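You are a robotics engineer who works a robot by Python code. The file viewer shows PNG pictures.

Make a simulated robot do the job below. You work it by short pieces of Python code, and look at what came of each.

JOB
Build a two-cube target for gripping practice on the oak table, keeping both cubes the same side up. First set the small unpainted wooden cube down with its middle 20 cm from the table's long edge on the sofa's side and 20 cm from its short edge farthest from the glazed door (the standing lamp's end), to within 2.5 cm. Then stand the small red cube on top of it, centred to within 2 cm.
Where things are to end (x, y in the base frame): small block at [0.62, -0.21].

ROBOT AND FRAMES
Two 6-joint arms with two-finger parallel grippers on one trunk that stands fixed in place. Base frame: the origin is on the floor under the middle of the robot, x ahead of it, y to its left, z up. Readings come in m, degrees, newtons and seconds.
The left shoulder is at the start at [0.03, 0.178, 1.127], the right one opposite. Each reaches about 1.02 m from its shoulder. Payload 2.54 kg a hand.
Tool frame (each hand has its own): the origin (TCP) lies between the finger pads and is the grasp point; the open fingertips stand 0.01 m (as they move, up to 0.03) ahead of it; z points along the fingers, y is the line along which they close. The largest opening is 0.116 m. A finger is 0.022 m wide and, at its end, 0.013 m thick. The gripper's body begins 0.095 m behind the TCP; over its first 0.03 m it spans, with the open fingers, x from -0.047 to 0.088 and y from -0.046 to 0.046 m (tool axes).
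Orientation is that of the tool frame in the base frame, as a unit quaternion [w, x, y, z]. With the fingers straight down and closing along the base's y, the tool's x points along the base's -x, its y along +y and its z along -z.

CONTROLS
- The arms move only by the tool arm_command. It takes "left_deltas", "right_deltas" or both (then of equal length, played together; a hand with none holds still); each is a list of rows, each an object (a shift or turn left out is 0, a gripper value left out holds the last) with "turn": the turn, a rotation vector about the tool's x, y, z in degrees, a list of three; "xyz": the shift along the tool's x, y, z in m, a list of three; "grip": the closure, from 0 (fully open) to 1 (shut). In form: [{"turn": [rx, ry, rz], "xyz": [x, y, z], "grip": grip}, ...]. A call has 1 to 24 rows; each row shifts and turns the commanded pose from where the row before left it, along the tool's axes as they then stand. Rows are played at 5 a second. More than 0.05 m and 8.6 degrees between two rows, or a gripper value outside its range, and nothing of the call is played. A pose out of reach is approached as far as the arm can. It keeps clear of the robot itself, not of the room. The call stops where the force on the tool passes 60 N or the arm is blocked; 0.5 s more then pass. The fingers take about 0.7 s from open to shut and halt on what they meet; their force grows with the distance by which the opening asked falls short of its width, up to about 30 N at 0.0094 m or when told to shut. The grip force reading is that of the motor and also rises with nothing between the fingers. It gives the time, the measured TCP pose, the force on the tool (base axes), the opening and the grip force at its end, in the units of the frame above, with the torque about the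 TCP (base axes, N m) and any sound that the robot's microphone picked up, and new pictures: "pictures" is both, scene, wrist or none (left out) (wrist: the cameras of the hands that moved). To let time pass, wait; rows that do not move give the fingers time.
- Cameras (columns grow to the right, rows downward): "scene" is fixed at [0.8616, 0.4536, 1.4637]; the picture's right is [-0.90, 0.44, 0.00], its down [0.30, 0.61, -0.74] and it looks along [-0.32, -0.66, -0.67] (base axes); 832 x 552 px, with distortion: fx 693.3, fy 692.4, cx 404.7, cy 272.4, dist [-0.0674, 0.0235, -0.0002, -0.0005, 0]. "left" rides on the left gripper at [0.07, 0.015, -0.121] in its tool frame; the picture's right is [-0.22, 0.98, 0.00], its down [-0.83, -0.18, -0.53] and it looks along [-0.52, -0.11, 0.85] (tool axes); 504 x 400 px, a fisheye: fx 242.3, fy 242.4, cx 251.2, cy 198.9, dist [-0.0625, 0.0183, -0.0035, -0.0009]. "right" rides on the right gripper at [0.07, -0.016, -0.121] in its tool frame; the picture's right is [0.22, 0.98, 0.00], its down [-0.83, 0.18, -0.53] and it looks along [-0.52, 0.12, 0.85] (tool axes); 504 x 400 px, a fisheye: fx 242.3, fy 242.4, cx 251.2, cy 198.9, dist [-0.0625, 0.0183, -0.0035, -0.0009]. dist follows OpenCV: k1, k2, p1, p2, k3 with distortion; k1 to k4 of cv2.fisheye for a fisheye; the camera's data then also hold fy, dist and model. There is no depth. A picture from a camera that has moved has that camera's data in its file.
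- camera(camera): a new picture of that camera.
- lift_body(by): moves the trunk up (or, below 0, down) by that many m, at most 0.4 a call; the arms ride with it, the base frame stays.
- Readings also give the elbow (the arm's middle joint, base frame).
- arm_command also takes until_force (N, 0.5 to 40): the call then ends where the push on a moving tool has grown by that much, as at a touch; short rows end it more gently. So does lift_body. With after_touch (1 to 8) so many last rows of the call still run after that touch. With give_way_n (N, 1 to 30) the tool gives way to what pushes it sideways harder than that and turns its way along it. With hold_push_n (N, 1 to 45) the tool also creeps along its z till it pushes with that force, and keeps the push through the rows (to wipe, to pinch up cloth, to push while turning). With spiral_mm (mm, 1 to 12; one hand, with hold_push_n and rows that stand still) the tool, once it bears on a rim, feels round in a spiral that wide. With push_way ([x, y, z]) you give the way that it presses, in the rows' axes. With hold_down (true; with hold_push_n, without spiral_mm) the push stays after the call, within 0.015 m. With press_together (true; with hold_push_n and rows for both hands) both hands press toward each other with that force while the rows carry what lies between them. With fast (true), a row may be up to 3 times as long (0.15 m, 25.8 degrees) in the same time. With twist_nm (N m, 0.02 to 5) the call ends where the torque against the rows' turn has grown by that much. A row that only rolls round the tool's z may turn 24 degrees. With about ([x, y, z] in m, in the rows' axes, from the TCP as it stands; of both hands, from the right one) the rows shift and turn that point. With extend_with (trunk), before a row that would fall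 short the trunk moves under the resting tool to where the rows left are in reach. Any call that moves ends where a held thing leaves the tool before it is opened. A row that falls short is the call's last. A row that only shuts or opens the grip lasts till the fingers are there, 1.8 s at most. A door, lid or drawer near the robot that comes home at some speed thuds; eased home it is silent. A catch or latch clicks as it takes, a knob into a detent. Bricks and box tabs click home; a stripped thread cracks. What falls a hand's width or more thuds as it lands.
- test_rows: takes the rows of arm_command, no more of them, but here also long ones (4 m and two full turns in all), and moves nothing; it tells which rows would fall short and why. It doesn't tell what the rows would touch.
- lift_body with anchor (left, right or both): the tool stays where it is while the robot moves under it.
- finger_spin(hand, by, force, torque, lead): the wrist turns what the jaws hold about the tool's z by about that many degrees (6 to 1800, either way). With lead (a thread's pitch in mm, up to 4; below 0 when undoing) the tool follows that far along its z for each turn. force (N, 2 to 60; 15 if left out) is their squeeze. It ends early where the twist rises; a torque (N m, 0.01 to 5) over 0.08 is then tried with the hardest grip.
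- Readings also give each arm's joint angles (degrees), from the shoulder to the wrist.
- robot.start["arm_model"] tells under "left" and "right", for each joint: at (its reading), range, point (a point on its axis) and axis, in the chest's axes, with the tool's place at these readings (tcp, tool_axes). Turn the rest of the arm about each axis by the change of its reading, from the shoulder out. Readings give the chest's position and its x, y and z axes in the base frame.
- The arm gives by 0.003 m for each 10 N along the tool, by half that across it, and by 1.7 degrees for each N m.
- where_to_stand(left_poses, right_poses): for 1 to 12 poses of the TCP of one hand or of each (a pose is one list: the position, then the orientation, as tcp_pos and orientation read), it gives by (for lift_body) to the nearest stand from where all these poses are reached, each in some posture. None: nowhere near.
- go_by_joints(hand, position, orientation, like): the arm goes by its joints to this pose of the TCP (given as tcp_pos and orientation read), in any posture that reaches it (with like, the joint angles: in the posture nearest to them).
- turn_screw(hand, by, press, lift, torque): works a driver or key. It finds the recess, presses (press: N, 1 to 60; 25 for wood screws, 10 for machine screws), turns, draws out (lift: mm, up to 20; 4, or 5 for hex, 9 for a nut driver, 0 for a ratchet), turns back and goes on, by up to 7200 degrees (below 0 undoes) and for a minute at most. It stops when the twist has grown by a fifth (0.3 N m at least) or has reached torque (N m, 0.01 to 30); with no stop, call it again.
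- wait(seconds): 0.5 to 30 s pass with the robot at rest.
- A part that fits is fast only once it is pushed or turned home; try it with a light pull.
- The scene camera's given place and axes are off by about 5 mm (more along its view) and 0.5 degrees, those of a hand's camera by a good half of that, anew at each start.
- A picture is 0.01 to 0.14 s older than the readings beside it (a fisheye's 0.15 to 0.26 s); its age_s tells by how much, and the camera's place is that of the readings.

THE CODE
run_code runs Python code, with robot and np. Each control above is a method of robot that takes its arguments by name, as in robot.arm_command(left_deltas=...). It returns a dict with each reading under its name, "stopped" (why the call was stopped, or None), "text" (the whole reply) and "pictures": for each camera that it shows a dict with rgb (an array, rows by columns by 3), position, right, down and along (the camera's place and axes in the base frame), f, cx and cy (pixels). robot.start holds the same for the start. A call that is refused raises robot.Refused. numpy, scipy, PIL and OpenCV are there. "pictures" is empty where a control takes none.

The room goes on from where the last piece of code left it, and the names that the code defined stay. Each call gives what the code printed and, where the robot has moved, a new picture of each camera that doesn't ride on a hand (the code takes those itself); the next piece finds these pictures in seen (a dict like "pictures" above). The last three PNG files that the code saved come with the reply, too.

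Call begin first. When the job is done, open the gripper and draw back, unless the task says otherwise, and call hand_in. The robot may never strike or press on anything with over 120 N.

Request:
begin()

```text
The code runs in /workdir/runs/start0.
time: 0.0
left_tcp_pos: [0.4779, 0.0881, 0.976]
left_orientation: [0.0, 0.0, 1.0, 0.001]
left_force: [-0.9, 0.2, 0.2]
left_wrist_torque: [-0.01, 0.0, -0.02]
left_opening: 0.116
left_gripper_force: 0.1
left_joint angles: [-11.4, 20.8, 0.0, 135.9, 0.0, 89.9, 11.5]
left_elbow: [0.1522, 0.1544, 1.457]
right_tcp_pos: [0.4455, -0.3045, 1.0295]
right_orientation: [0.0, 0.0, 1.0, 0.0]
right_force: [-0.3, -0.8, 0.7]
right_wrist_torque: [0.01, 0.03, 0.05]
right_opening: 0.1158
right_gripper_force: 0.0
right_joint angles: [17.0, 11.5, 0.0, 126.8, 0.0, 89.9, -17.1]
right_elbow: [0.0963, -0.1992, 1.4762]
trunk travel left (down, up): [-0.175, 0.365]
chest position: [0.0026, -0.0008, 1.1251]
chest axes: [[1.0, 0.0004, -0.0025], [-0.0004, 1.0, 0.0006], [0.0025, -0.0006, 1.0]]
at 0 s; pictures: scene
```

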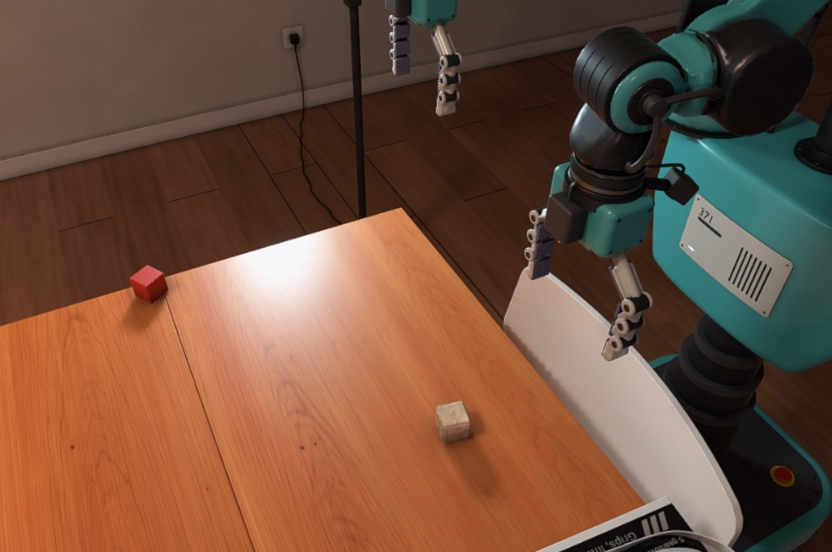

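```python
from PIL import Image
print(robot.start.keys())
print({k:v for k,v in robot.start['pictures']['scene'].items() if k!='rgb'})
print(robot.start['arm_model'])
for c in ['left','right','scene']:
    r=robot.camera(camera=c)
    p=r['pictures'][c]
    print({k:v for k,v in p.items() if k!='rgb'})
    im=Image.fromarray(p['rgb']); im=im.resize((im.width*2,im.height*2),Image.LANCZOS); im.save(c+'.png')
    globals()['p0_'+c]=p
print(r['text'])
```

```text
dict_keys(['stopped', 'text', 'time', 'left_tcp_pos', 'left_orientation', 'left_force', 'left_wrist_torque', 'left_opening', 'left_gripper_force', 'left_joint angles', 'left_elbow', 'right_tcp_pos', 'right_orientation', 'right_force', 'right_wrist_torque', 'right_opening', 'right_gripper_force', 'right_joint angles', 'right_elbow', 'trunk travel left (down, up)', 'chest position', 'chest axes', 'pictures', 'arm_model'])
{'position': array([0.8616, 0.4536, 1.4637]), 'right': array([-0.8981,  0.4397,  0.    ]), 'down': array([ 0.2964,  0.6055, -0.7386]), 'along': array([-0.3248, -0.6633, -0.6742]), 'f': 693.3, 'cx': 404.7, 'cy': 272.4, 'fy': 692.4, 'dist': array([-0.0674,  0.0235, -0.0002, -0.0005,  0.    ]), 'model': 'radial', 'age_s': 0.026}
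{'left': {'at': [-11.42, 20.8, 0.0, 135.89, -0.04, 89.87, 11.46], 'range': [[-129.0, 129.0], [-52.0, 84.0], [0.0, 0.0], [28.0, 167.0], [-164.0, 164.0], [-115.0, 115.0], [-172.0, 172.0]], 'point': [[0.0276, 0.1787, -0.1625], [0.0272, 0.1788, 0.0013], [0.0639, 0.1714, 0.1005], [0.1495, 0.1541, 0.3321], [0.3728, 0.109, 0.0984], [0.4708, 0.0892, 0.0986], [0.4711, 0.0892, 0.0336]], 'axis': [[-0.0025, 0.0006, 1.0], [0.0, 0.0, 0.0], [0.0, 0.0, 0.0], [0.0, 0.0, 0.0], [-0.9802, 0.198, -0.0025], [0.198, 0.9802, 0.0006], [-0.0048, 0.0003, 1.0]], 'slides': [False, False, False, False, False, False, False], 'tcp': [0.472, 0.0891, -0.1464], 'tool_axes': [[-1.0, -0.0007, -0.0048], [-0.0007, 1.0, -0.0003], [0.0048, -0.0003, -1.0]]}, 'right': {'at': [17.03, 11.5, 0.0, 126.83, 0.02, 89.92, -17.05], 'range': [[-129.0, 129.0], [-52.0, 84.0], [0.0, 0.0], [28.0, 167.0], [-164.0, 164.0], [-115.0, 115.0], [-172.0, 172.0]], 'point': [[0.0276, -0.1776, -0.1623], [0.0272, -0.1775, 0.0015], [0.0472, -0.1836, 0.1055], [0.0938, -0.1979, 0.3482], [0.3441, -0.2746, 0.1531], [0.4397, -0.3038, 0.1534], [0.44, -0.3039, 0.0884]], 'axis': [[0.0025, -0.0006, -1.0], [0.0, 0.0, 0.0], [0.0, 0.0, 0.0], [0.0, 0.0, 0.0], [0.9562, -0.2928, 0.0025], [0.2928, 0.9562, 0.0005], [0.0039, -0.0007, -1.0]], 'slides': [False, False, False, False, False, False, False], 'tcp': [0.4407, -0.304, -0.0916], 'tool_axes': [[-1.0, -0.0004, -0.0039], [-0.0004, 1.0, -0.0007], [0.0039, -0.0007, -1.0]]}}
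{'position': array([0.4067, 0.1034, 1.0977]), 'right': array([2.126e-01, 9.771e-01, 2.000e-04]), 'down': array([ 0.8259, -0.1797,  0.5345]), 'along': array([ 0.5222, -0.1134, -0.8452]), 'f': 242.3, 'cx': 251.2, 'cy': 198.9, 'fy': 242.4, 'dist': array([-0.0625,  0.0183, -0.0035, -0.0009]), 'model': 'fisheye', 'age_s': 0.155}
{'position': array([ 0.3765, -0.3217,  1.1504]), 'right': array([-0.2156,  0.9765,  0.0022]), 'down': array([0.8271, 0.1815, 0.5319]), 'along': array([ 0.5191,  0.1164, -0.8468]), 'f': 242.3, 'cx': 251.2, 'cy': 198.9, 'fy': 242.4, 'dist': array([-0.0625,  0.0183, -0.0035, -0.0009]), 'model': 'fisheye', 'age_s': 0.205}
{'position': array([0.8616, 0.4536, 1.4637]), 'right': array([-0.8981,  0.4397,  0.    ]), 'down': array([ 0.2964,  0.6055, -0.7386]), 'along': array([-0.3248, -0.6633, -0.6742]), 'f': 693.3, 'cx': 404.7, 'cy': 272.4, 'fy': 692.4, 'dist': array([-0.0674,  0.0235, -0.0002, -0.0005,  0.    ]), 'model': 'radial', 'age_s': 0.026}
taken
at 0 s; pictures: left.png, right.png, scene.png
```

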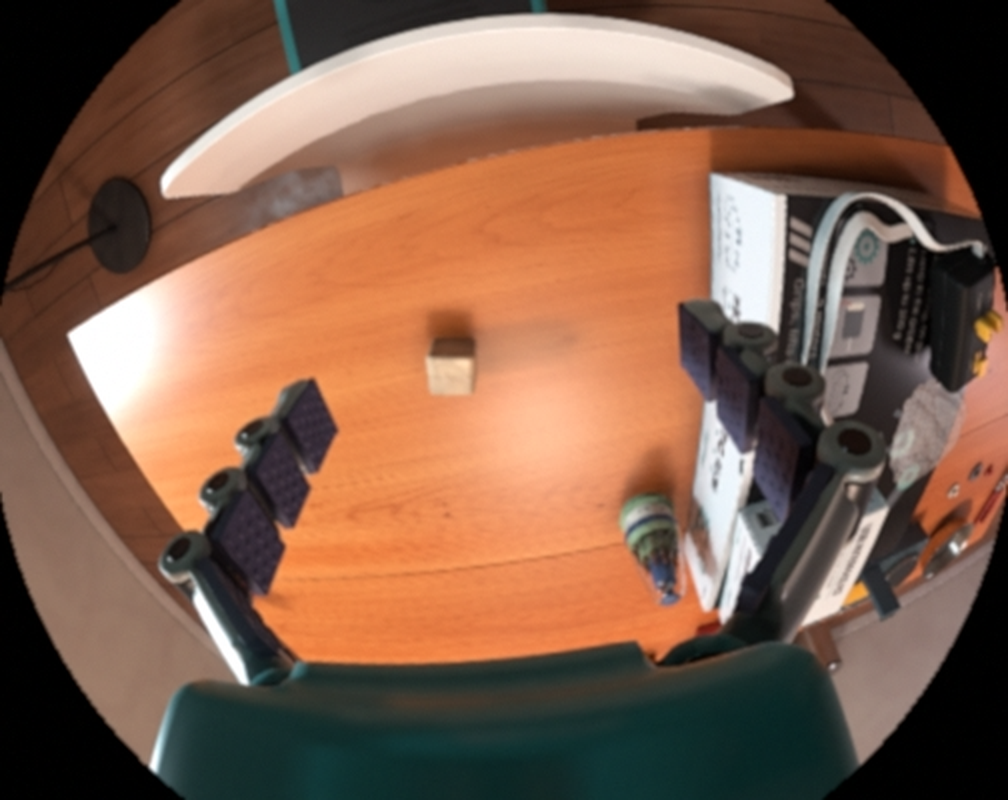

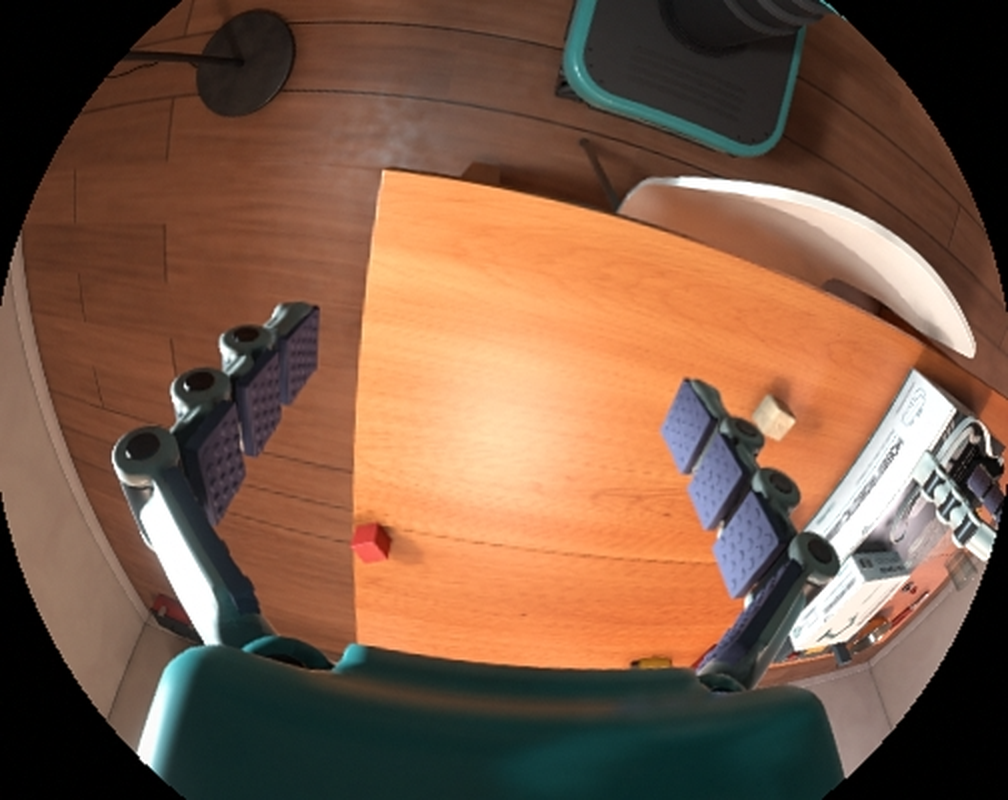

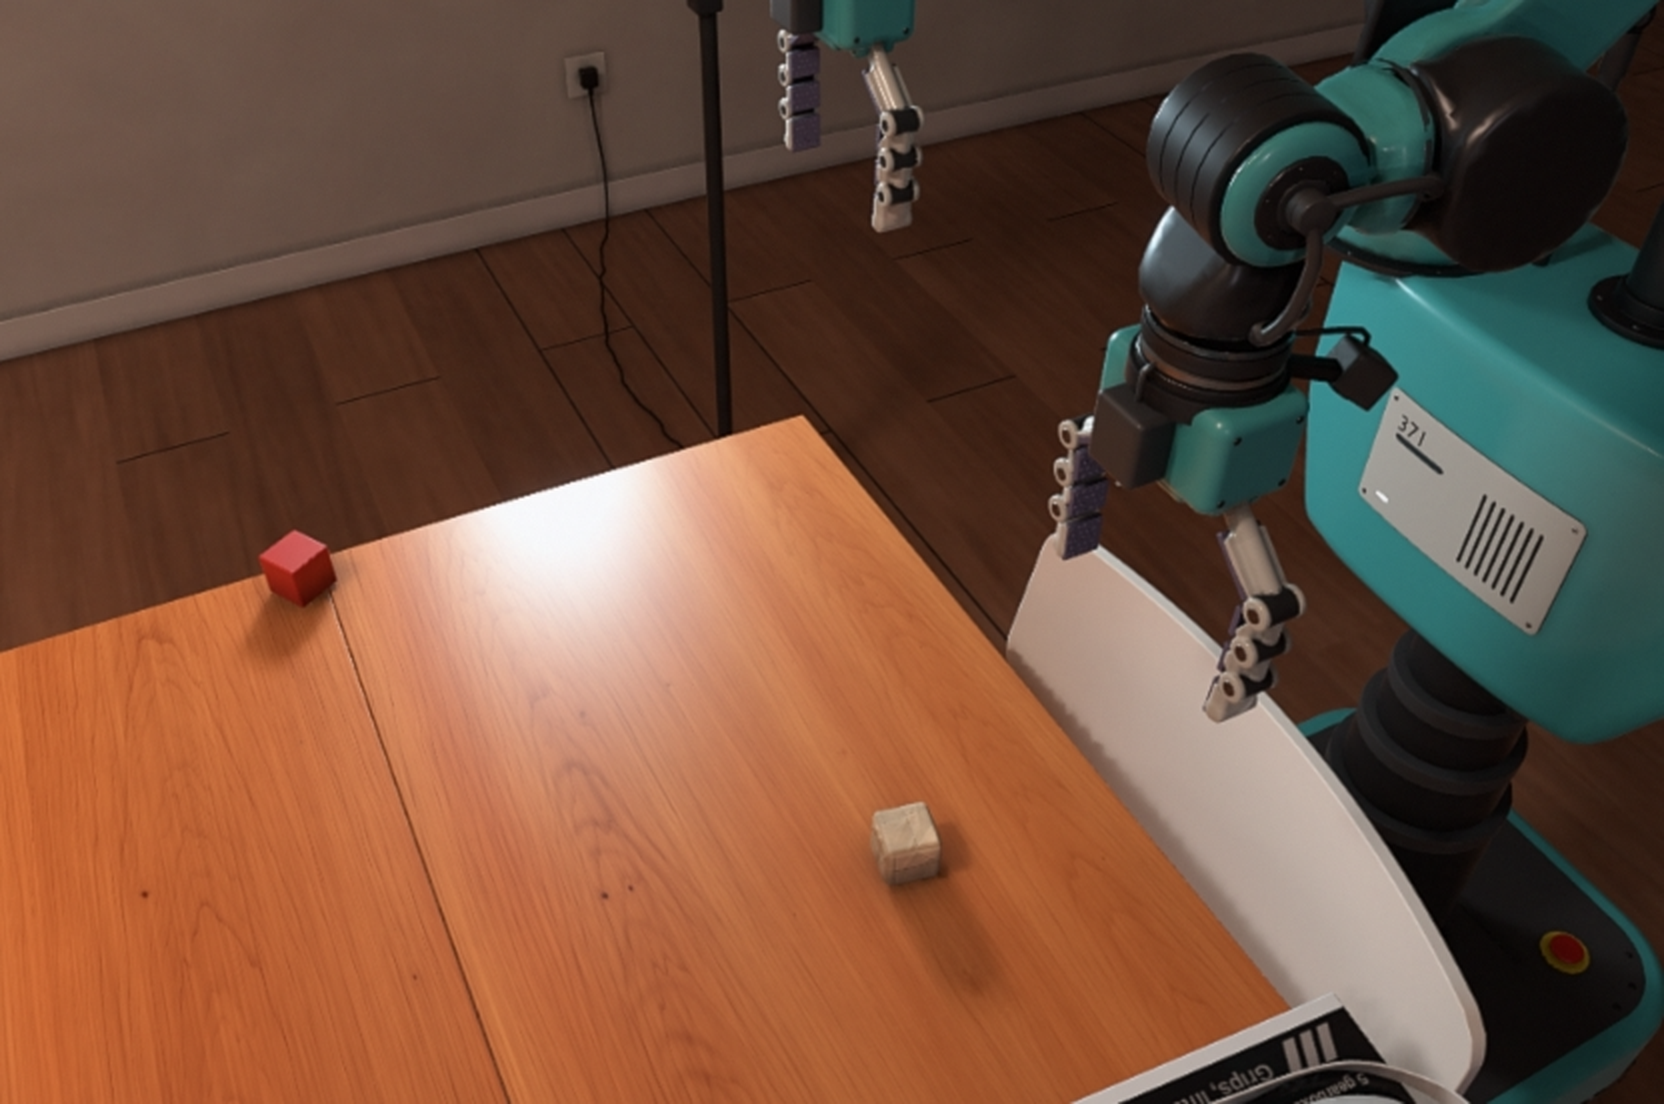

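```python
import cv2
from scipy.spatial.transform import Rotation as Rot
def Kof(p): return np.array([[p['f'],0,p['cx']],[0,p.get('fy',p['f']),p['cy']],[0,0,1.]])
def Rof(p): return np.stack([p['right'],p['down'],p['along']],1)
def ray(p,uv):
    pts=np.array(uv,float).reshape(-1,1,2)
    if p['model']=='fisheye':
        n=cv2.fisheye.undistortPoints(pts,Kof(p),np.array(p['dist'],float)).reshape(-1,2)
    else:
        n=cv2.undistortPoints(pts,Kof(p),np.array(p['dist'],float)).reshape(-1,2)
    d=np.c_[n,np.ones(len(n))]@Rof(p).T
    d/=np.linalg.norm(d,axis=1,keepdims=True)
    return d[0] if np.ndim(uv)==1 else d
def proj(p,X):
    X=np.atleast_2d(X).astype(float)
    c=(X-p['position'])@Rof(p)
    if p['model']=='fisheye':
        u,_=cv2.fisheye.projectPoints(c.reshape(-1,1,3),np.zeros(3),np.zeros(3),Kof(p),np.array(p['dist'],float))
    else:
        u,_=cv2.projectPoints(c,np.zeros(3),np.zeros(3),Kof(p),np.array(p['dist'],float))
    return u.reshape(-1,2)
def onz(p,uv,z):
    d=ray(p,uv); o=np.array(p['position'])
    t=(z-o[2])/d[...,2]
    return o+d*np.asarray(t)[...,None]
def tri(obs):
    A=np.zeros((3,3));b=np.zeros(3)
    for p,uv in obs:
        d=ray(p,uv);M=np.eye(3)-np.outer(d,d);A+=M;b+=M@p['position']
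    X=np.linalg.solve(A,b)
    return X,[np.round(proj(p,X)[0]-uv,1) for p,uv in obs]
def crop(p,c,r,name,s=8):
    x0,y0=int(c[0]-r),int(c[1]-r)
    im=Image.fromarray(p['rgb']).crop((x0,y0,x0+2*r,y0+2*r)).resize((2*r*s,2*r*s),Image.BICUBIC)
    if name: im.save(name)
    return im,(x0,y0)
np.set_printoptions(precision=4,suppress=True)
print('corner',tri([(p0_scene,(401.5,207.5)),(p0_left,(34,166.5)),(p0_right,(192,85))]))
print('wood',tri([(p0_scene,(452,413)),(p0_left,(225,187)),(p0_right,(386,210))]))
print('red',tri([(p0_scene,(148,275)),(p0_right,(184,272))]))
print('knot',tri([(p0_scene,(302,447.5)),(p0_left,(223.5,257))]))
ims=[crop(p0_scene,(452,420),40,None,6),crop(p0_scene,(148,283),40,None,6),crop(p0_left,(225,183),40,None,6),crop(p0_right,(186,271),40,None,6)]
W=Image.new('RGB',(960,960))
for i,(im,o) in enumerate(ims): W.paste(im,((i%2)*480,(i//2)*480));print(o)
W.save('c.png')
```

```text
corner (array([ 0.4325, -0.4175,  0.7387]), [array([ 4.6, -3.5]), array([ 3. , -0.4]), array([-3.3,  2.4])])
wood (array([0.5806, 0.0248, 0.7672]), [array([ 4.8, -0.6]), array([ 0.8, -0.1]), array([-2.3,  1.5])])
red (array([ 0.8709, -0.3915,  0.7638]), [array([2.9, 2.7]), array([-1.5,  1.5])])
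knot (array([ 0.7638, -0.0347,  0.7334]), [array([-0.4, -0.7]), array([ 0.4, -0.3])])
(412, 380)
(108, 243)
(185, 143)
(146, 231)
at 0 s; pictures: c.png
```

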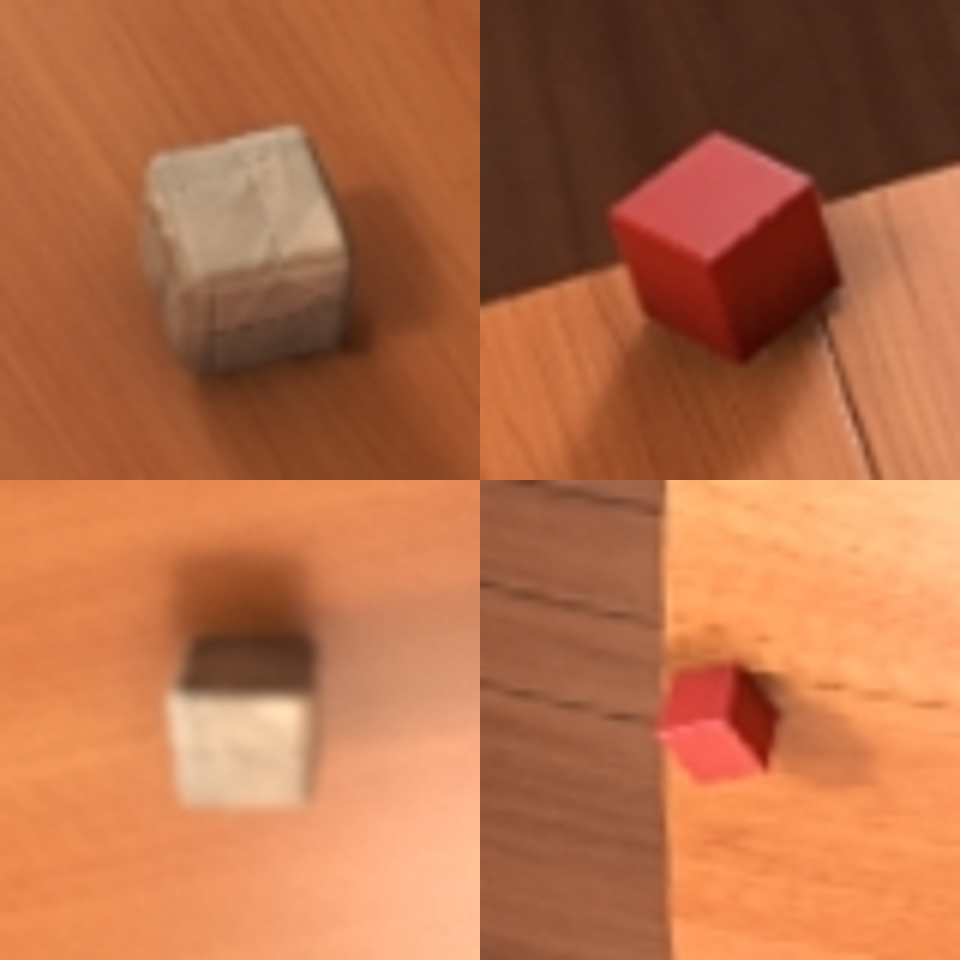

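```python
def px(o,q,off=(0,0),s=6): return (o[0]+(q[0]-off[0])/s-0.5,o[1]+(q[1]-off[1])/s-0.5)
wt=[px((412,380),q) for q in [(150,155),(300,124),(348,245),(190,283)]]
rt=[px((108,243),q,(480,0)) for q in [(609,210),(716,131),(811,178),(710,262)]]
for nm,t,z in [('wood',wt,0.768),('red',rt,0.768)]:
    P=onz(p0_scene,t,z);print(nm,P,P.mean(0))
    for i in range(4):
        d=P[(i+1)%4]-P[i];print(np.linalg.norm(d),np.degrees(np.arctan2(d[1],d[0])))
wl=[px((185,143),q,(0,480)) for q in [(170,692),(314,692),(308,805),(178,805)]]
rr=[px((146,231),q,(480,480)) for q in [(657,732),(728,719),(768,770),(700,785)]]
for nm,p,t,z in [('wood',p0_left,wl,0.768),('red',p0_right,rr,0.768)]:
    P=onz(p,t,z);print(nm,P,P.mean(0))
    for i in range(4):
        d=P[(i+1)%4]-P[i];print(np.linalg.norm(d),np.degrees(np.arctan2(d[1],d[0])))
print('edges scene',onz(p0_scene,[(401.5,207.5),(0,326),(200,266),(503,326),(643,502)],0.735))
print('edges right',onz(p0_right,[(192,85),(177,250),(178,320),(309,107),(420,155)],0.735))
print('edges left',onz(p0_left,[(34,166.5),(170,98),(320,65),(90,262)],0.735))
print('chair', tri([(p0_scene,(528,267)),(p0_left,(81,91)),(p0_right,(325,89))]))
```

```text
wood [[0.5982 0.0049 0.768 ]
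 [0.5667 0.0117 0.768 ]
 [0.5729 0.0424 0.768 ]
 [0.6059 0.0364 0.768 ]] [0.5859 0.0238 0.768 ]
0.03226352023043493 167.96511418544875
0.031320848492757056 78.53783278892855
0.03350072449645695 -10.31067433090154
0.03234005091837791 -103.6454784584297
red [[ 0.9005 -0.4014  0.768 ]
 [ 0.8706 -0.4196  0.768 ]
 [ 0.8523 -0.3909  0.768 ]
 [ 0.8812 -0.371   0.768 ]] [ 0.8762 -0.3957  0.768 ]
0.03503585488555785 -148.6744292178789
0.03401140716281876 122.56366354258361
0.035061647515544414 34.571586811283176
0.03599691246731659 -57.45614336108718
wood [[0.5602 0.0094 0.768 ]
 [0.5684 0.0458 0.768 ]
 [0.601  0.036  0.768 ]
 [0.5935 0.0016 0.768 ]] [0.5808 0.0232 0.768 ]
0.037259493329681065 77.2363314518389
0.03404552590132646 -16.681686011807543
0.035189801330982526 -102.33541782923973
0.03422993025905748 166.8084535573844
red [[ 0.868  -0.4107  0.768 ]
 [ 0.849  -0.3798  0.768 ]
 [ 0.8788 -0.3615  0.768 ]
 [ 0.9    -0.3914  0.768 ]] [ 0.874  -0.3859  0.768 ]
0.03627142691777502 121.64547851997517
0.03497540688163446 31.694021465449723
0.03672305232178239 -54.689188731694045
0.03732465584959075 -148.88700542896115
edges scene [[ 0.4419 -0.4163  0.735 ]
 [ 1.0942 -0.4191  0.735 ]
 [ 0.795  -0.4193  0.735 ]
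 [ 0.4338 -0.0982  0.735 ]
 [ 0.4364  0.212   0.735 ]]
edges right [[ 0.428  -0.4133  0.735 ]
 [ 0.8174 -0.4127  0.735 ]
 [ 1.2046 -0.4149  0.735 ]
 [ 0.4241 -0.2067  0.735 ]
 [ 0.4354  0.0821  0.735 ]]
edges left [[ 0.4292 -0.4372  0.735 ]
 [ 0.4242 -0.0286  0.735 ]
 [ 0.4225  0.2047  0.735 ]
 [ 0.7403 -0.4369  0.735 ]]
chair (array([ 0.3577, -0.1817,  0.7513]), [array([-10.8,   0.3]), array([1.3, 6. ]), array([  9.8, -11.1])])
at 0 s; pictures: none, as the robot has not moved
```

```python
def ori(h,t=0,flip=False):
    t=np.radians(t)
    R=np.stack([[-np.cos(t),0,-np.sin(t)],[0,1,0],[np.sin(t),0,-np.cos(t)]],1)
    if flip: R=R@np.diag([-1,-1,1])
    return Rot.from_euler('z',h,degrees=True)*Rot.from_matrix(R)
def q_of(R):
    q=R.as_quat();return [float(q[3]),float(q[0]),float(q[1]),float(q[2])]
def R_of(q): return Rot.from_quat([q[1],q[2],q[3],q[0]])
def pose(p,R): return [float(v) for v in p]+q_of(R)
for h in [33,-57]:
  for fl in [False,True]:
    for t in [0,20,30,35,40,45,50,55,60,70]:
        r=robot.where_to_stand(right_poses=[pose([0.874,-0.39,0.755],ori(h,t,fl))])
        print(h,fl,t,r['text'][:150].replace('\n',' | '))
for hand in ['left','right']:
    r=robot.where_to_stand(**{hand+'_poses':[pose([0.582,0.024,0.755],ori(-12)),pose([0.62,-0.21,0.755],ori(-12)),pose([0.62,-0.21,0.85],ori(-12))]})
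    print(hand,r['text'])
```

```text
33 False 0 by: None
33 False 20 by: None
33 False 30 by: None
33 False 35 by: None
33 False 40 by: None
33 False 45 by: None
33 False 50 by: None
33 False 55 by: None
33 False 60 by: None
33 False 70 by: None
33 True 0 by: None
33 True 20 by: None
33 True 30 by: None
33 True 35 by: None
33 True 40 by: None
33 True 45 by: None
33 True 50 by: None
33 True 55 by: None
33 True 60 by: None
33 True 70 by: None
-57 False 0 by: None
-57 False 20 by: None
-57 False 30 by: None
-57 False 35 by: None
-57 False 40 by: None
-57 False 45 by: None
-57 False 50 by: None
-57 False 55 by: None
-57 False 60 by: None
-57 False 70 by: None
-57 True 0 by: None
-57 True 20 by: None
-57 True 30 by: None
-57 True 35 by: None
-57 True 40 by: None
-57 True 45 by: None
-57 True 50 by: None
-57 True 55 by: None
-57 True 60 by: None
-57 True 70 by: None
left by: 0.0
right by: None
at 0 s; pictures: scene
```

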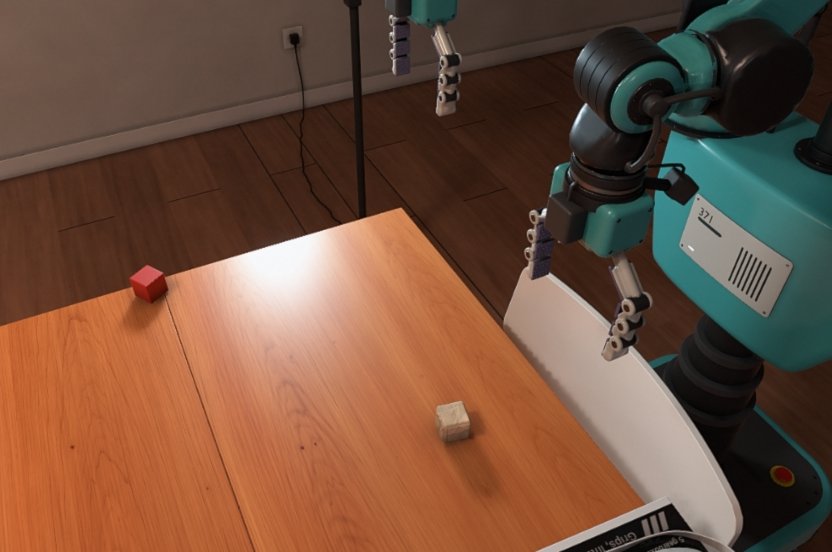

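```python
st=robot.start
def rows_to(p0,R0,p1,R1,n=None,step=0.04,ang=7,grip=None):
    p0=np.array(p0,float);p1=np.array(p1,float)
    rv=(R0.inv()*R1).as_rotvec()
    if n is None: n=max(1,int(np.ceil(max(np.linalg.norm(p1-p0)/step,np.degrees(np.linalg.norm(rv))/ang))))
    rows=[];R=R0
    for i in range(n):
        row={'xyz':[float(v) for v in R.inv().apply((p1-p0)/n)],'turn':[float(v) for v in np.degrees(rv/n)]}
        if grip is not None: row['grip']=grip
        rows.append(row);R=R*Rot.from_rotvec(rv/n)
    return rows
pr,Rr=st['right_tcp_pos'],R_of(st['right_orientation'])
for h,t in [(-14,45),(-14,60),(-57,50),(33,50),(-57,70),(-14,30)]:
    r=robot.test_rows(right_deltas=rows_to(pr,Rr,[0.874,-0.39,0.755],ori(h,t),n=10))
    print(h,t,r['text'],'\n')
for h in [-14,-30,-45,0,15]:
  for t in [20,30,40,50,60,70]:
    r=robot.where_to_stand(right_poses=[pose([0.874,-0.39,0.755],ori(h,t))])
    print(h,t,r['text'][:150].replace('\n',' | '))
```

```text
-14 45 right hand would fall short: row 10 (row 10: joint 2 at its end (1 is at the shoulder); short by 0.013 m and 1.0 degrees; the last pose is in reach with the trunk moved by -0.05 m; with extend_with the robot looks for a place from which the rows are in reach) 

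-14 60 right hand would fall short: row 10 (row 10: joint 2 at its end (1 is at the shoulder); short by 0.023 m and 3.0 degrees; the last pose is in reach with the trunk moved by -0.05 m; with extend_with the robot looks for a place from which the rows are in reach) 

-57 50 right hand would fall short: row 10 (row 10: joint 2 at its end (1 is at the shoulder); short by 0.049 m and 7.0 degrees; the last pose is in reach with the trunk moved by -0.1 m; with extend_with the robot looks for a place from which the rows are in reach) 

33 50 right hand would fall short: row 9, 10 (row 9: joint 2 at its end (1 is at the shoulder); short by 0.007 m and 1.0 degrees; the last pose is in reach with the trunk moved by -0.15 m; with extend_with the robot looks for a place from which the rows are in reach) 

-57 70 right hand would fall short: row 9, 10 (row 9: joint 2 at its end (1 is at the shoulder); short by 0.016 m and 3.0 degrees; the last pose is in reach with the trunk moved by -0.15 m; with extend_with the robot looks for a place from which the rows are in reach) 

-14 30 right hand would fall short: row 10 (row 10: joint 2 at its end (1 is at the shoulder); short by 0.031 m and 2.0 degrees; the last pose is in reach with the trunk moved by -0.1 m; with extend_with the robot looks for a place from which the rows are in reach) 

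-14 20 by: None
-14 30 by: None
-14 40 by: -0.1
-14 50 by: -0.1
-14 60 by: -0.1
-14 70 by: -0.1
-30 20 by: None
-30 30 by: None
-30 40 by: -0.1
-30 50 by: -0.1
-30 60 by: -0.1
-30 70 by: -0.1
-45 20 by: None
-45 30 by: None
-45 40 by: None
-45 50 by: -0.1
-45 60 by: -0.1
-45 70 by: -0.1
0 20 by: None
0 30 by: None
0 40 by: -0.1
0 50 by: -0.1
0 60 by: -0.1
0 70 by: -0.1
15 20 by: None
15 30 by: None
15 40 by: None
15 50 by: -0.1
15 60 by: -0.1
15 70 by: -0.1
at 0 s; pictures: scene
```

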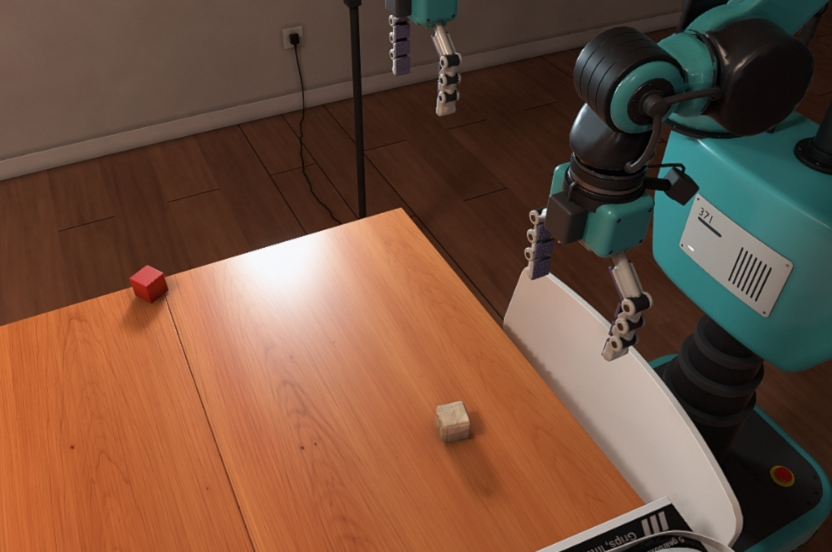

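```python
sc=[(547,271),(600,316),(660,383),(720,478),(742,530)]
lf=[(95,72),(150,37),(210,15),(270,7),(340,16),(390,38)]
rt_=[(330,89),(400,97),(440,115),(470,140),(486,170)]
for z in [0.78,0.80,0.82,0.84,0.86]:
    print(z);print(' s',onz(p0_scene,sc,z)[:,:2].round(3).tolist());print(' l',onz(p0_left,lf,z)[:,:2].round(3).tolist());print(' r',onz(p0_right,rt_,z)[:,:2].round(3).tolist())
print('lamp',onz(p0_right,(121,31),0.02),onz(p0_left,(58,113),0.02))
print('box corner',tri([(p0_scene,(668,497)),(p0_left,(392,97))]), onz(p0_left,[(355,86),(352,303)],0.735))
print('bottle',onz(p0_left,(323,262),0.76))
print('chest panel', ray(p0_scene,(790,265)), ray(p0_scene,(800,370)))
def ik(hand,p,R,chestz):
    sh=np.array([0.0302,0.178 if hand=='right_' else (0.178 if hand=='left' else -0.1784),chestz+0.0014])
    W=np.array(p)-0.245*R.as_matrix()[:,2]
    d=W-sh;r=np.hypot(d[0],d[1])-0.1;D=np.hypot(r,d[2]);a,b=0.3535,0.3263
    if D>a+b: return None
    base=np.degrees(np.arctan2(r,d[2]))
    j2=base-np.degrees(np.arccos((a*a+D*D-b*b)/(2*a*D)));j4=base+np.degrees(np.arccos((b*b+D*D-a*a)/(2*b*D)))
    return np.round([np.degrees(np.arctan2(d[1],d[0])),j2,j4,j4-j2],1),W.round(3)
print(ik('right',pr,Rr,1.125))
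for cz in [1.025,0.975,0.955]:
  for h in [-57,33]:
    for t in [40,45,50,55,60]:
        print(cz,h,t,ik('right',[0.874,-0.39,0.755],ori(h,t),cz))
print(ik('left',[0.62,-0.21,0.755],ori(-12),1.125),ik('left',[0.582,0.024,0.755],ori(-12),1.125))
```

```text
0.78
 s [[0.343, -0.13], [0.33, -0.021], [0.335, 0.107], [0.365, 0.243], [0.39, 0.301]]
 l [[0.335, -0.119], [0.325, -0.017], [0.323, 0.068], [0.33, 0.144], [0.35, 0.235], [0.381, 0.31]]
 r [[0.38, -0.194], [0.342, -0.062], [0.331, 0.053], [0.336, 0.192], [0.375, 0.336]]
0.8
 s [[0.358, -0.113], [0.346, -0.007], [0.35, 0.118], [0.38, 0.25], [0.404, 0.305]]
 l [[0.34, -0.105], [0.33, -0.009], [0.329, 0.071], [0.335, 0.142], [0.354, 0.227], [0.383, 0.297]]
 r [[0.379, -0.201], [0.344, -0.076], [0.334, 0.033], [0.339, 0.164], [0.375, 0.301]]
0.82
 s [[0.373, -0.096], [0.361, 0.007], [0.366, 0.128], [0.394, 0.256], [0.417, 0.31]]
 l [[0.344, -0.091], [0.335, -0.002], [0.334, 0.073], [0.339, 0.139], [0.357, 0.219], [0.384, 0.284]]
 r [[0.379, -0.208], [0.346, -0.09], [0.336, 0.013], [0.341, 0.136], [0.375, 0.265]]
0.84
 s [[0.388, -0.079], [0.377, 0.021], [0.381, 0.138], [0.409, 0.262], [0.431, 0.314]]
 l [[0.349, -0.077], [0.34, 0.006], [0.339, 0.075], [0.344, 0.137], [0.361, 0.21], [0.386, 0.271]]
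 r [[0.379, -0.215], [0.348, -0.104], [0.338, -0.008], [0.343, 0.109], [0.375, 0.23]]
0.86
 s [[0.404, -0.062], [0.392, 0.035], [0.396, 0.148], [0.423, 0.268], [0.445, 0.319]]
 l [[0.353, -0.063], [0.345, 0.013], [0.344, 0.077], [0.349, 0.134], [0.364, 0.202], [0.388, 0.258]]
 r [[0.379, -0.222], [0.35, -0.118], [0.341, -0.028], [0.345, 0.081], [0.375, 0.194]]
lamp [ 0.2479 -1.009   0.02  ] [ 0.2535 -1.0166  0.02  ]
box corner (array([0.4656, 0.258 , 0.8403]), [array([7.4, 0.7]), array([-3.4,  3.9])]) [[0.461  0.2581 0.735 ]
 [1.0618 0.2746 0.735 ]]
bottle [0.8035 0.1739 0.76  ]
chest panel [-0.7283 -0.3657 -0.5795] [-0.6907 -0.274  -0.6692]
(array([-16.9,  12.1, 127.2, 115.1]), array([ 0.446, -0.304,  1.275]))
1.025 -57 40 (array([ -6. ,  86.7, 108.6,  21.9]), array([ 0.788, -0.258,  0.943]))
1.025 -57 45 (array([ -5.1,  85.2, 113.1,  27.9]), array([ 0.78 , -0.245,  0.928]))
1.025 -57 50 (array([ -4.2,  84.7, 116.7,  32. ]), array([ 0.772, -0.233,  0.912]))
1.025 -57 55 (array([ -3.4,  85. , 119.6,  34.6]), array([ 0.765, -0.222,  0.896]))
1.025 -57 60 (array([ -2.6,  86. , 122.1,  36.1]), array([ 0.758, -0.212,  0.878]))
1.025 33 40 (array([-22.7,  91.7, 102.9,  11.2]), array([ 0.742, -0.476,  0.943]))
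1.025 33 45 (array([-23.7,  89. , 108.7,  19.7]), array([ 0.729, -0.484,  0.928]))
1.025 33 50 (array([-24.6,  88.2, 112.5,  24.3]), array([ 0.717, -0.492,  0.912]))
1.025 33 55 (array([-25.4,  88.4, 115.5,  27.1]), array([ 0.706, -0.499,  0.896]))
1.025 33 60 (array([-26.2,  89.4, 117.9,  28.5]), array([ 0.696, -0.506,  0.878]))
0.975 -57 40 (array([ -6. ,  80.7, 106.2,  25.5]), array([ 0.788, -0.258,  0.943]))
0.975 -57 45 (array([ -5.1,  79.1, 110.7,  31.6]), array([ 0.78 , -0.245,  0.928]))
0.975 -57 50 (array([ -4.2,  78.5, 114.4,  35.9]), array([ 0.772, -0.233,  0.912]))
0.975 -57 55 (array([ -3.4,  78.6, 117.6,  39. ]), array([ 0.765, -0.222,  0.896]))
0.975 -57 60 (array([ -2.6,  79.3, 120.3,  41. ]), array([ 0.758, -0.212,  0.878]))
0.975 33 40 (array([-22.7,  84.6, 101.8,  17.2]), array([ 0.742, -0.476,  0.943]))
0.975 33 45 (array([-23.7,  82.4, 106.9,  24.5]), array([ 0.729, -0.484,  0.928]))
0.975 33 50 (array([-24.6,  81.6, 110.8,  29.2]), array([ 0.717, -0.492,  0.912]))
0.975 33 55 (array([-25.4,  81.6, 114. ,  32.4]), array([ 0.706, -0.499,  0.896]))
0.975 33 60 (array([-26.2,  82.3, 116.7,  34.4]), array([ 0.696, -0.506,  0.878]))
0.955 -57 40 (array([ -6. ,  78.7, 104.7,  26.1]), array([ 0.788, -0.258,  0.943]))
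0.955 -57 45 (array([ -5.1,  77. , 109.3,  32.3]), array([ 0.78 , -0.245,  0.928]))
0.955 -57 50 (array([ -4.2,  76.3, 113.1,  36.8]), array([ 0.772, -0.233,  0.912]))
0.955 -57 55 (array([ -3.4,  76.3, 116.4,  40.1]), array([ 0.765, -0.222,  0.896]))
0.955 -57 60 (array([ -2.6,  76.9, 119.2,  42.4]), array([ 0.758, -0.212,  0.878]))
0.955 33 40 (array([-22.7,  82.6, 100.5,  18. ]), array([ 0.742, -0.476,  0.943]))
0.955 33 45 (array([-23.7,  80.2, 105.7,  25.4]), array([ 0.729, -0.484,  0.928]))
0.955 33 50 (array([-24.6,  79.3, 109.6,  30.3]), array([ 0.717, -0.492,  0.912]))
0.955 33 55 (array([-25.4,  79.2, 112.9,  33.7]), array([ 0.706, -0.499,  0.896]))
0.955 33 60 (array([-26.2,  79.8, 115.7,  35.9]), array([ 0.696, -0.506,  0.878]))
(array([-33.3,  78.4, 127.3,  48.9]), array([ 0.62, -0.21,  1.  ])) (array([-15.6,  63.2, 151.2,  88. ]), array([0.582, 0.024, 1.   ]))
at 0 s; pictures: none, as the robot has not moved
```

```python
S={'r':robot.start}
def cur(hand): 
    r=S['r'];return np.array(r[hand+'_tcp_pos']),R_of(r[hand+'_orientation'])
def rep(r,hand):
    print('t',r['time'],'stopped',r['stopped'],'pos',r[hand+'_tcp_pos'],'q',r[hand+'_orientation'],'F',r[hand+'_force'],'open',r[hand+'_opening'],'gf',r[hand+'_gripper_force'],'J',r[hand+'_joint angles'],'chest',r.get('chest position'))
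    for l in r['text'].split('\n'):
        if any(w in l.lower() for w in ['sound','short','heard','thud','click','left the']): print('  !!',l)
def move(hand,p,R=None,grip=None,step=0.035,ang=7,pictures='none',test=True,**kw):
    p0,R0=cur(hand)
    if R is None: R=R0
    rows=rows_to(p0,R0,p,R,step=step,ang=ang,grip=grip)
    r=None
    for i in range(0,len(rows),24):
        ch=rows[i:i+24]
        if test:
            t=robot.test_rows(**{hand+'_deltas':ch})['text']
            if 'fall short' in t and 'no row' not in t.lower(): print('TEST:',t);raise RuntimeError('falls short')
        r=robot.arm_command(**{hand+'_deltas':ch},pictures=pictures if i+24>=len(rows) else 'none',**kw)
        S['r']=r
        if r['stopped']: break
    rep(r,hand);return r
def grip(hand,g,n=2,pictures='none'):
    r=robot.arm_command(**{hand+'_deltas':[{'grip':g}]*n},pictures=pictures);S['r']=r;rep(r,hand);return r
def snap(c,name=None,s=2):
    p=robot.camera(camera=c)['pictures'][c]
    if name:
        im=Image.fromarray(p['rgb']); im.resize((im.width*s,im.height*s),Image.LANCZOS).save(name)
    return p
print(robot.test_rows(right_deltas=rows_to(pr,Rr,[0.56,-0.47,1.03],ori(-20,10)))['text'])
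r=move('right',[0.56,-0.47,1.03],ori(-20,10))
print(r['text'])
r=move('left',[0.582,0.024,0.86],ori(-12))
p1_left=snap('left','l1.png');p1_scene=snap('scene')
r=grip('left',0.72)
p2_left=snap('left','l2.png');p2_scene=snap('scene')
a,o=crop(p1_scene,(480,310),120,None,4);b,o=crop(p2_scene,(480,310),120,None,4)
W=Image.new('RGB',(1920,960));W.paste(a,(0,0));W.paste(b,(960,0));W.save('c.png');print(o)
```

```text
every row is in reach
t 2.6 stopped None pos [0.5598, -0.4702, 1.0338] q [0.083, 0.173, 0.981, -0.012] F [0.2, -0.6, 1.2] open 0.1158 gf 0.1 J [29.6, 29.4, 0.0, 118.8, 1.9, 80.3, -9.8] chest [0.0037, -0.0017, 1.1269]
time: 2.6
left_tcp_pos: [0.4771, 0.0883, 0.9765]
left_orientation: [-0.001, 0.0, 1.0, 0.002]
left_force: [0.4, -0.3, 0.4]
left_wrist_torque: [0.0, -0.01, 0.01]
left_opening: 0.116
left_gripper_force: 0.0
left_joint angles: [-11.4, 20.8, 0.0, 135.8, -0.1, 89.9, 11.5]
left_elbow: [0.1522, 0.1544, 1.457]
right_tcp_pos: [0.5598, -0.4702, 1.0338]
right_orientation: [0.083, 0.173, 0.981, -0.012]
right_force: [0.2, -0.6, 1.2]
right_wrist_torque: [0.0, -0.01, 0.0]
right_opening: 0.1158
right_gripper_force: 0.1
right_joint angles: [29.6, 29.4, 0.0, 118.8, 1.9, 80.3, -9.8]
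right_elbow: [0.1834, -0.2624, 1.4372]
right joints allow a turn about the tool's z of: [180.0, -160.0]
trunk travel left (down, up): [-0.175, 0.365]
chest position: [0.0037, -0.0017, 1.1269]
chest axes: [[1.0, 0.0, -0.0027], [0.0, 1.0, 0.001], [0.0027, -0.001, 1.0]]
t 4.2 stopped None pos [0.5836, 0.0235, 0.8599] q [0.002, 0.104, 0.995, -0.002] F [0.0, -0.5, 0.0] open 0.116 gf 0.1 J [-15.6, 48.4, 0.0, 141.1, 0.2, 89.6, 3.6] chest [0.004, -0.0019, 1.1269]
t 6.2 stopped None pos [0.582, 0.0237, 0.8614] q [-0.001, 0.104, 0.995, 0.0] F [-0.4, -0.2, -0.4] open 0.0328 gf 0.1 J [-15.6, 48.2, 0.0, 140.9, 0.1, 89.8, 3.7] chest [0.0042, -0.0021, 1.1269]
(360, 190)
at 6 s; pictures: scene, l1.png, l2.png, c.png
```

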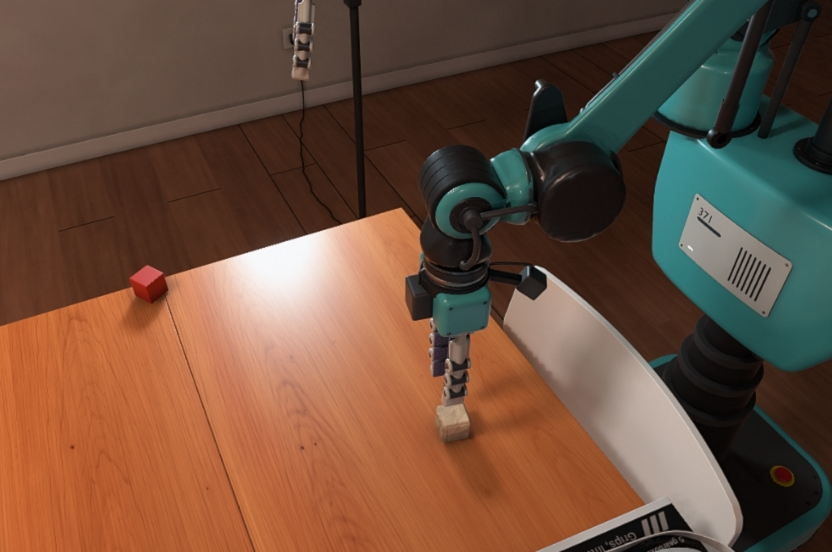

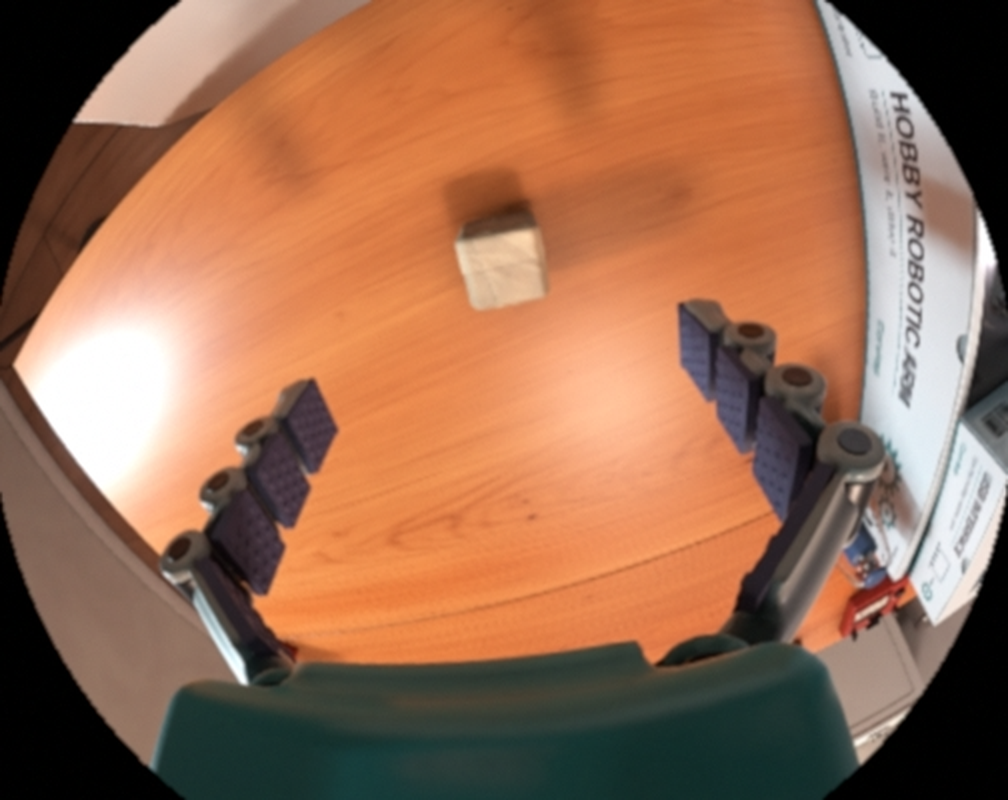

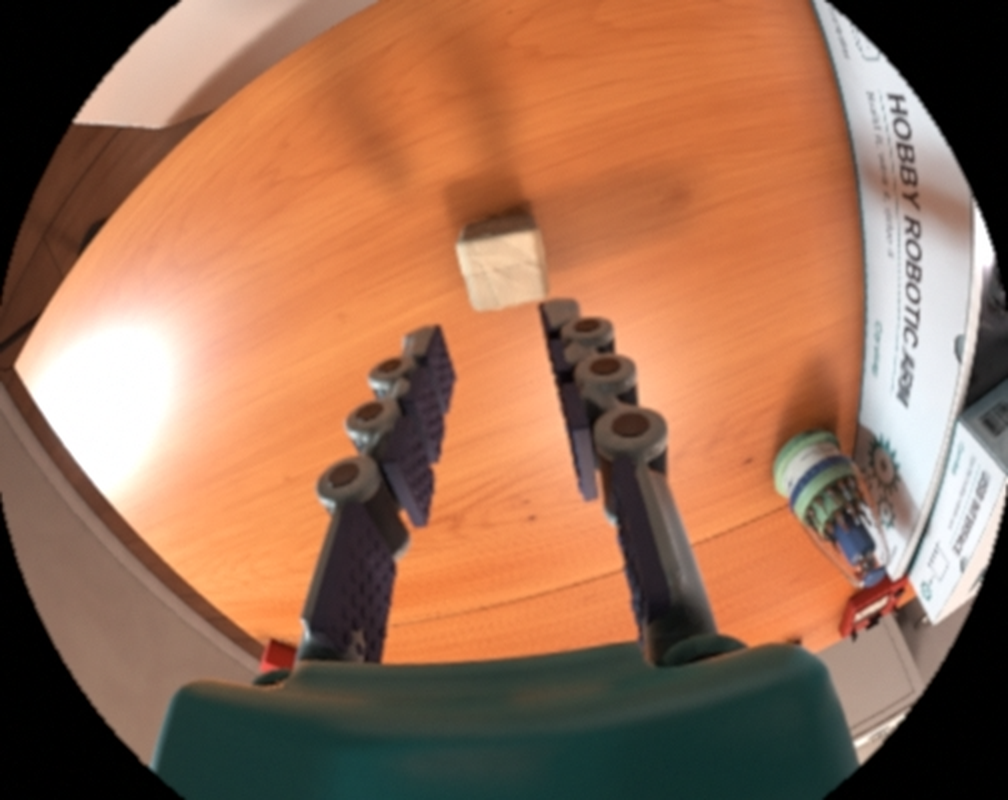

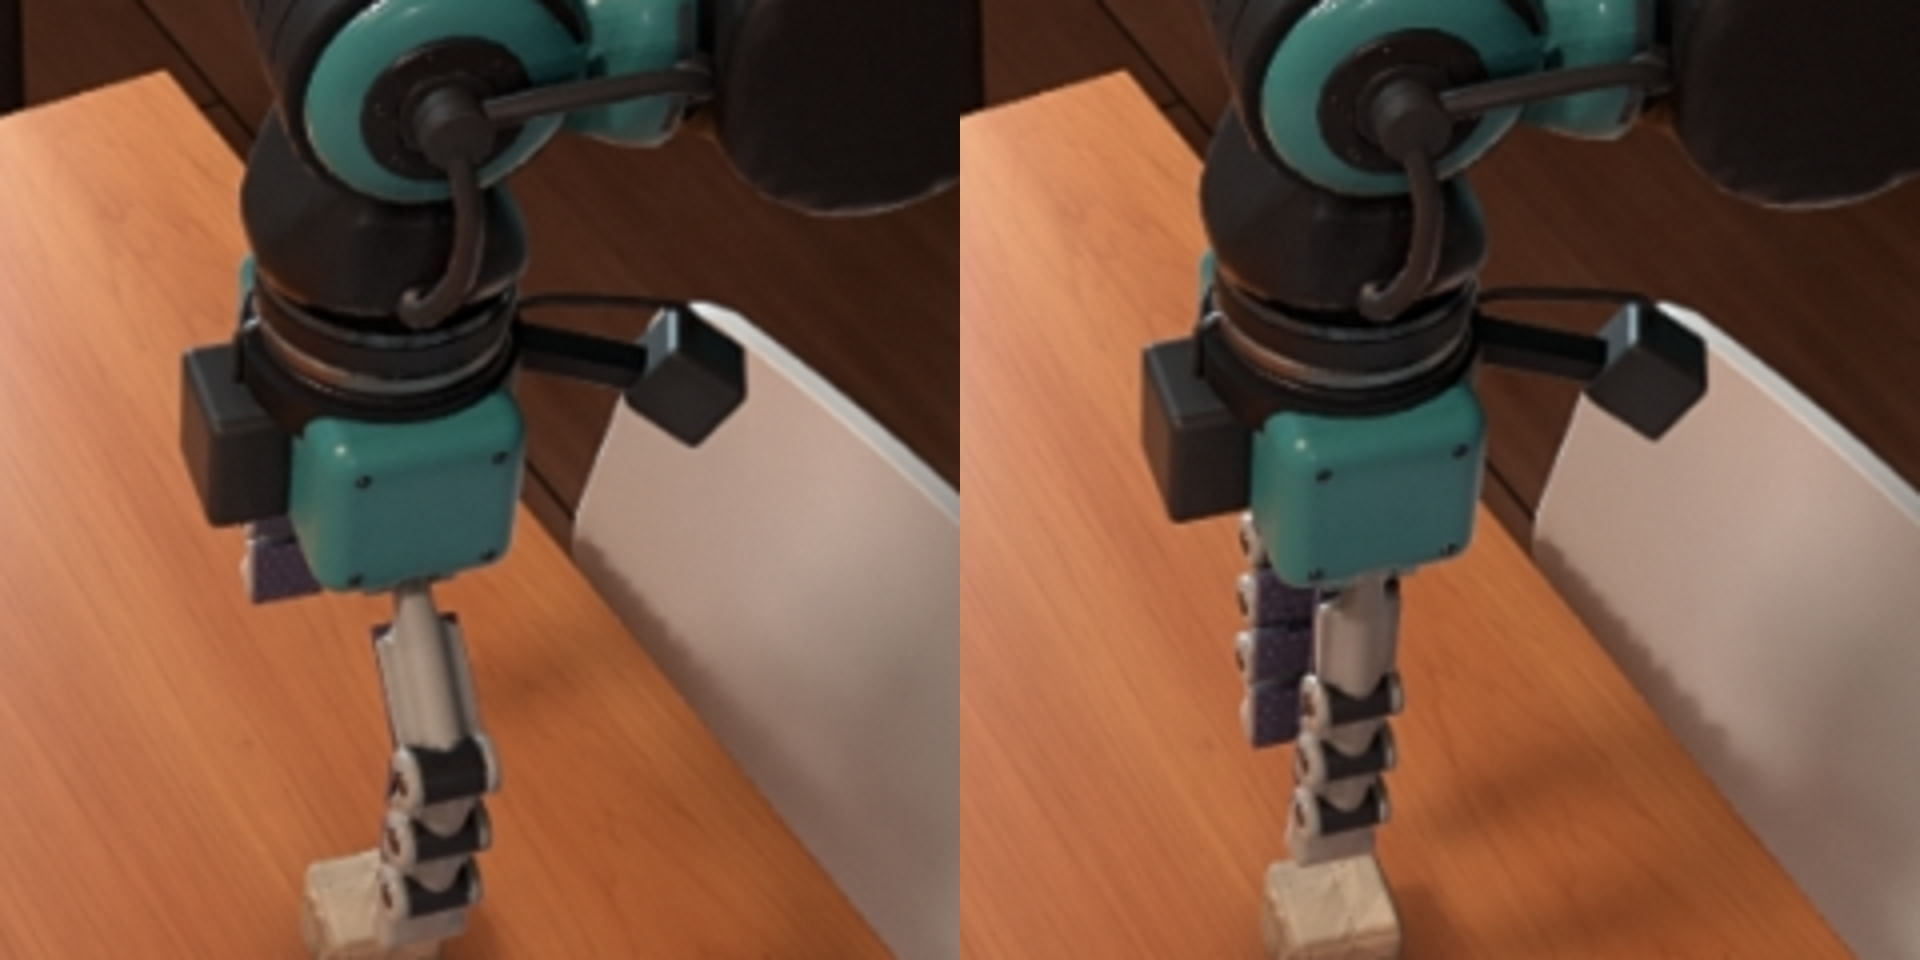

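```python
def h2(q): return ((q[0]+0.5)/2-0.5,(q[1]+0.5)/2-0.5)
P,R=cur('left')
def tool_plane(p,uv,P,R,ax,val):
    o=R.inv().apply(p['position']-P);d=R.inv().apply(ray(p,uv));t=(val-o[ax])/d[ax];return o+t*d
for q in [(314,379),(680,304),(440,325),(541,304)]:
    print(q,tool_plane(p2_left,h2(q),P,R,0,0.011))
for q,y in [((314,379),-0.058),((680,304),0.058),((440,325),-0.0164),((541,304),0.0164)]:
    print(q,tool_plane(p2_left,h2(q),P,R,1,y))
im,o=crop(p2_left,(251,131),35,'c.png',12);print(o)
wc=[h2(q) for q in [(456,243),(539,226),(549,297),(474,311)]]
for z in [0.762,0.768,0.774]:
    Q=onz(p2_left,wc,z);print(z,Q.mean(0),onz(p0_left,wl,z).mean(0),[ (round(np.linalg.norm(Q[(i+1)%4]-Q[i]),4),round(np.degrees(np.arctan2(*(Q[(i+1)%4]-Q[i])[[1,0]])),1)) for i in range(4)])
print(tri([(p2_left,np.mean(wc,0)),(p0_left,np.mean(wl,0)),(p0_scene,np.mean(wt,0))]))
```

```text
(314, 379) [ 0.011  -0.0601  0.008 ]
(680, 304) [0.011  0.0583 0.0095]
(440, 325) [ 0.011  -0.0185  0.0284]
(541, 304) [0.011  0.0163 0.0287]
(314, 379) [ 0.0126 -0.058   0.0044]
(680, 304) [0.0114 0.058  0.0085]
(440, 325) [ 0.0146 -0.0164  0.0194]
(541, 304) [-0.0878  0.0164  0.2773]
(216, 96)
0.762 [0.5785 0.0271 0.762 ] [0.5839 0.0217 0.762 ] [(np.float64(0.0393), np.float64(77.8)), (np.float64(0.0361), np.float64(-15.1)), (np.float64(0.0373), np.float64(-102.7)), (np.float64(0.0357), np.float64(168.1))]
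0.768 [0.5768 0.0279 0.768 ] [0.5808 0.0232 0.768 ] [(np.float64(0.0383), np.float64(77.8)), (np.float64(0.0351), np.float64(-15.1)), (np.float64(0.0363), np.float64(-102.7)), (np.float64(0.0348), np.float64(168.1))]
0.774 [0.5751 0.0286 0.774 ] [0.5776 0.0247 0.774 ] [(np.float64(0.0372), np.float64(77.8)), (np.float64(0.0341), np.float64(-15.1)), (np.float64(0.0353), np.float64(-102.7)), (np.float64(0.0338), np.float64(168.1))]
(array([0.5818, 0.0235, 0.7628]), [array([-2. ,  4.9]), array([ 0.6, -0.9]), array([2.6, 1.1])])
at 6 s; pictures: c.png
```

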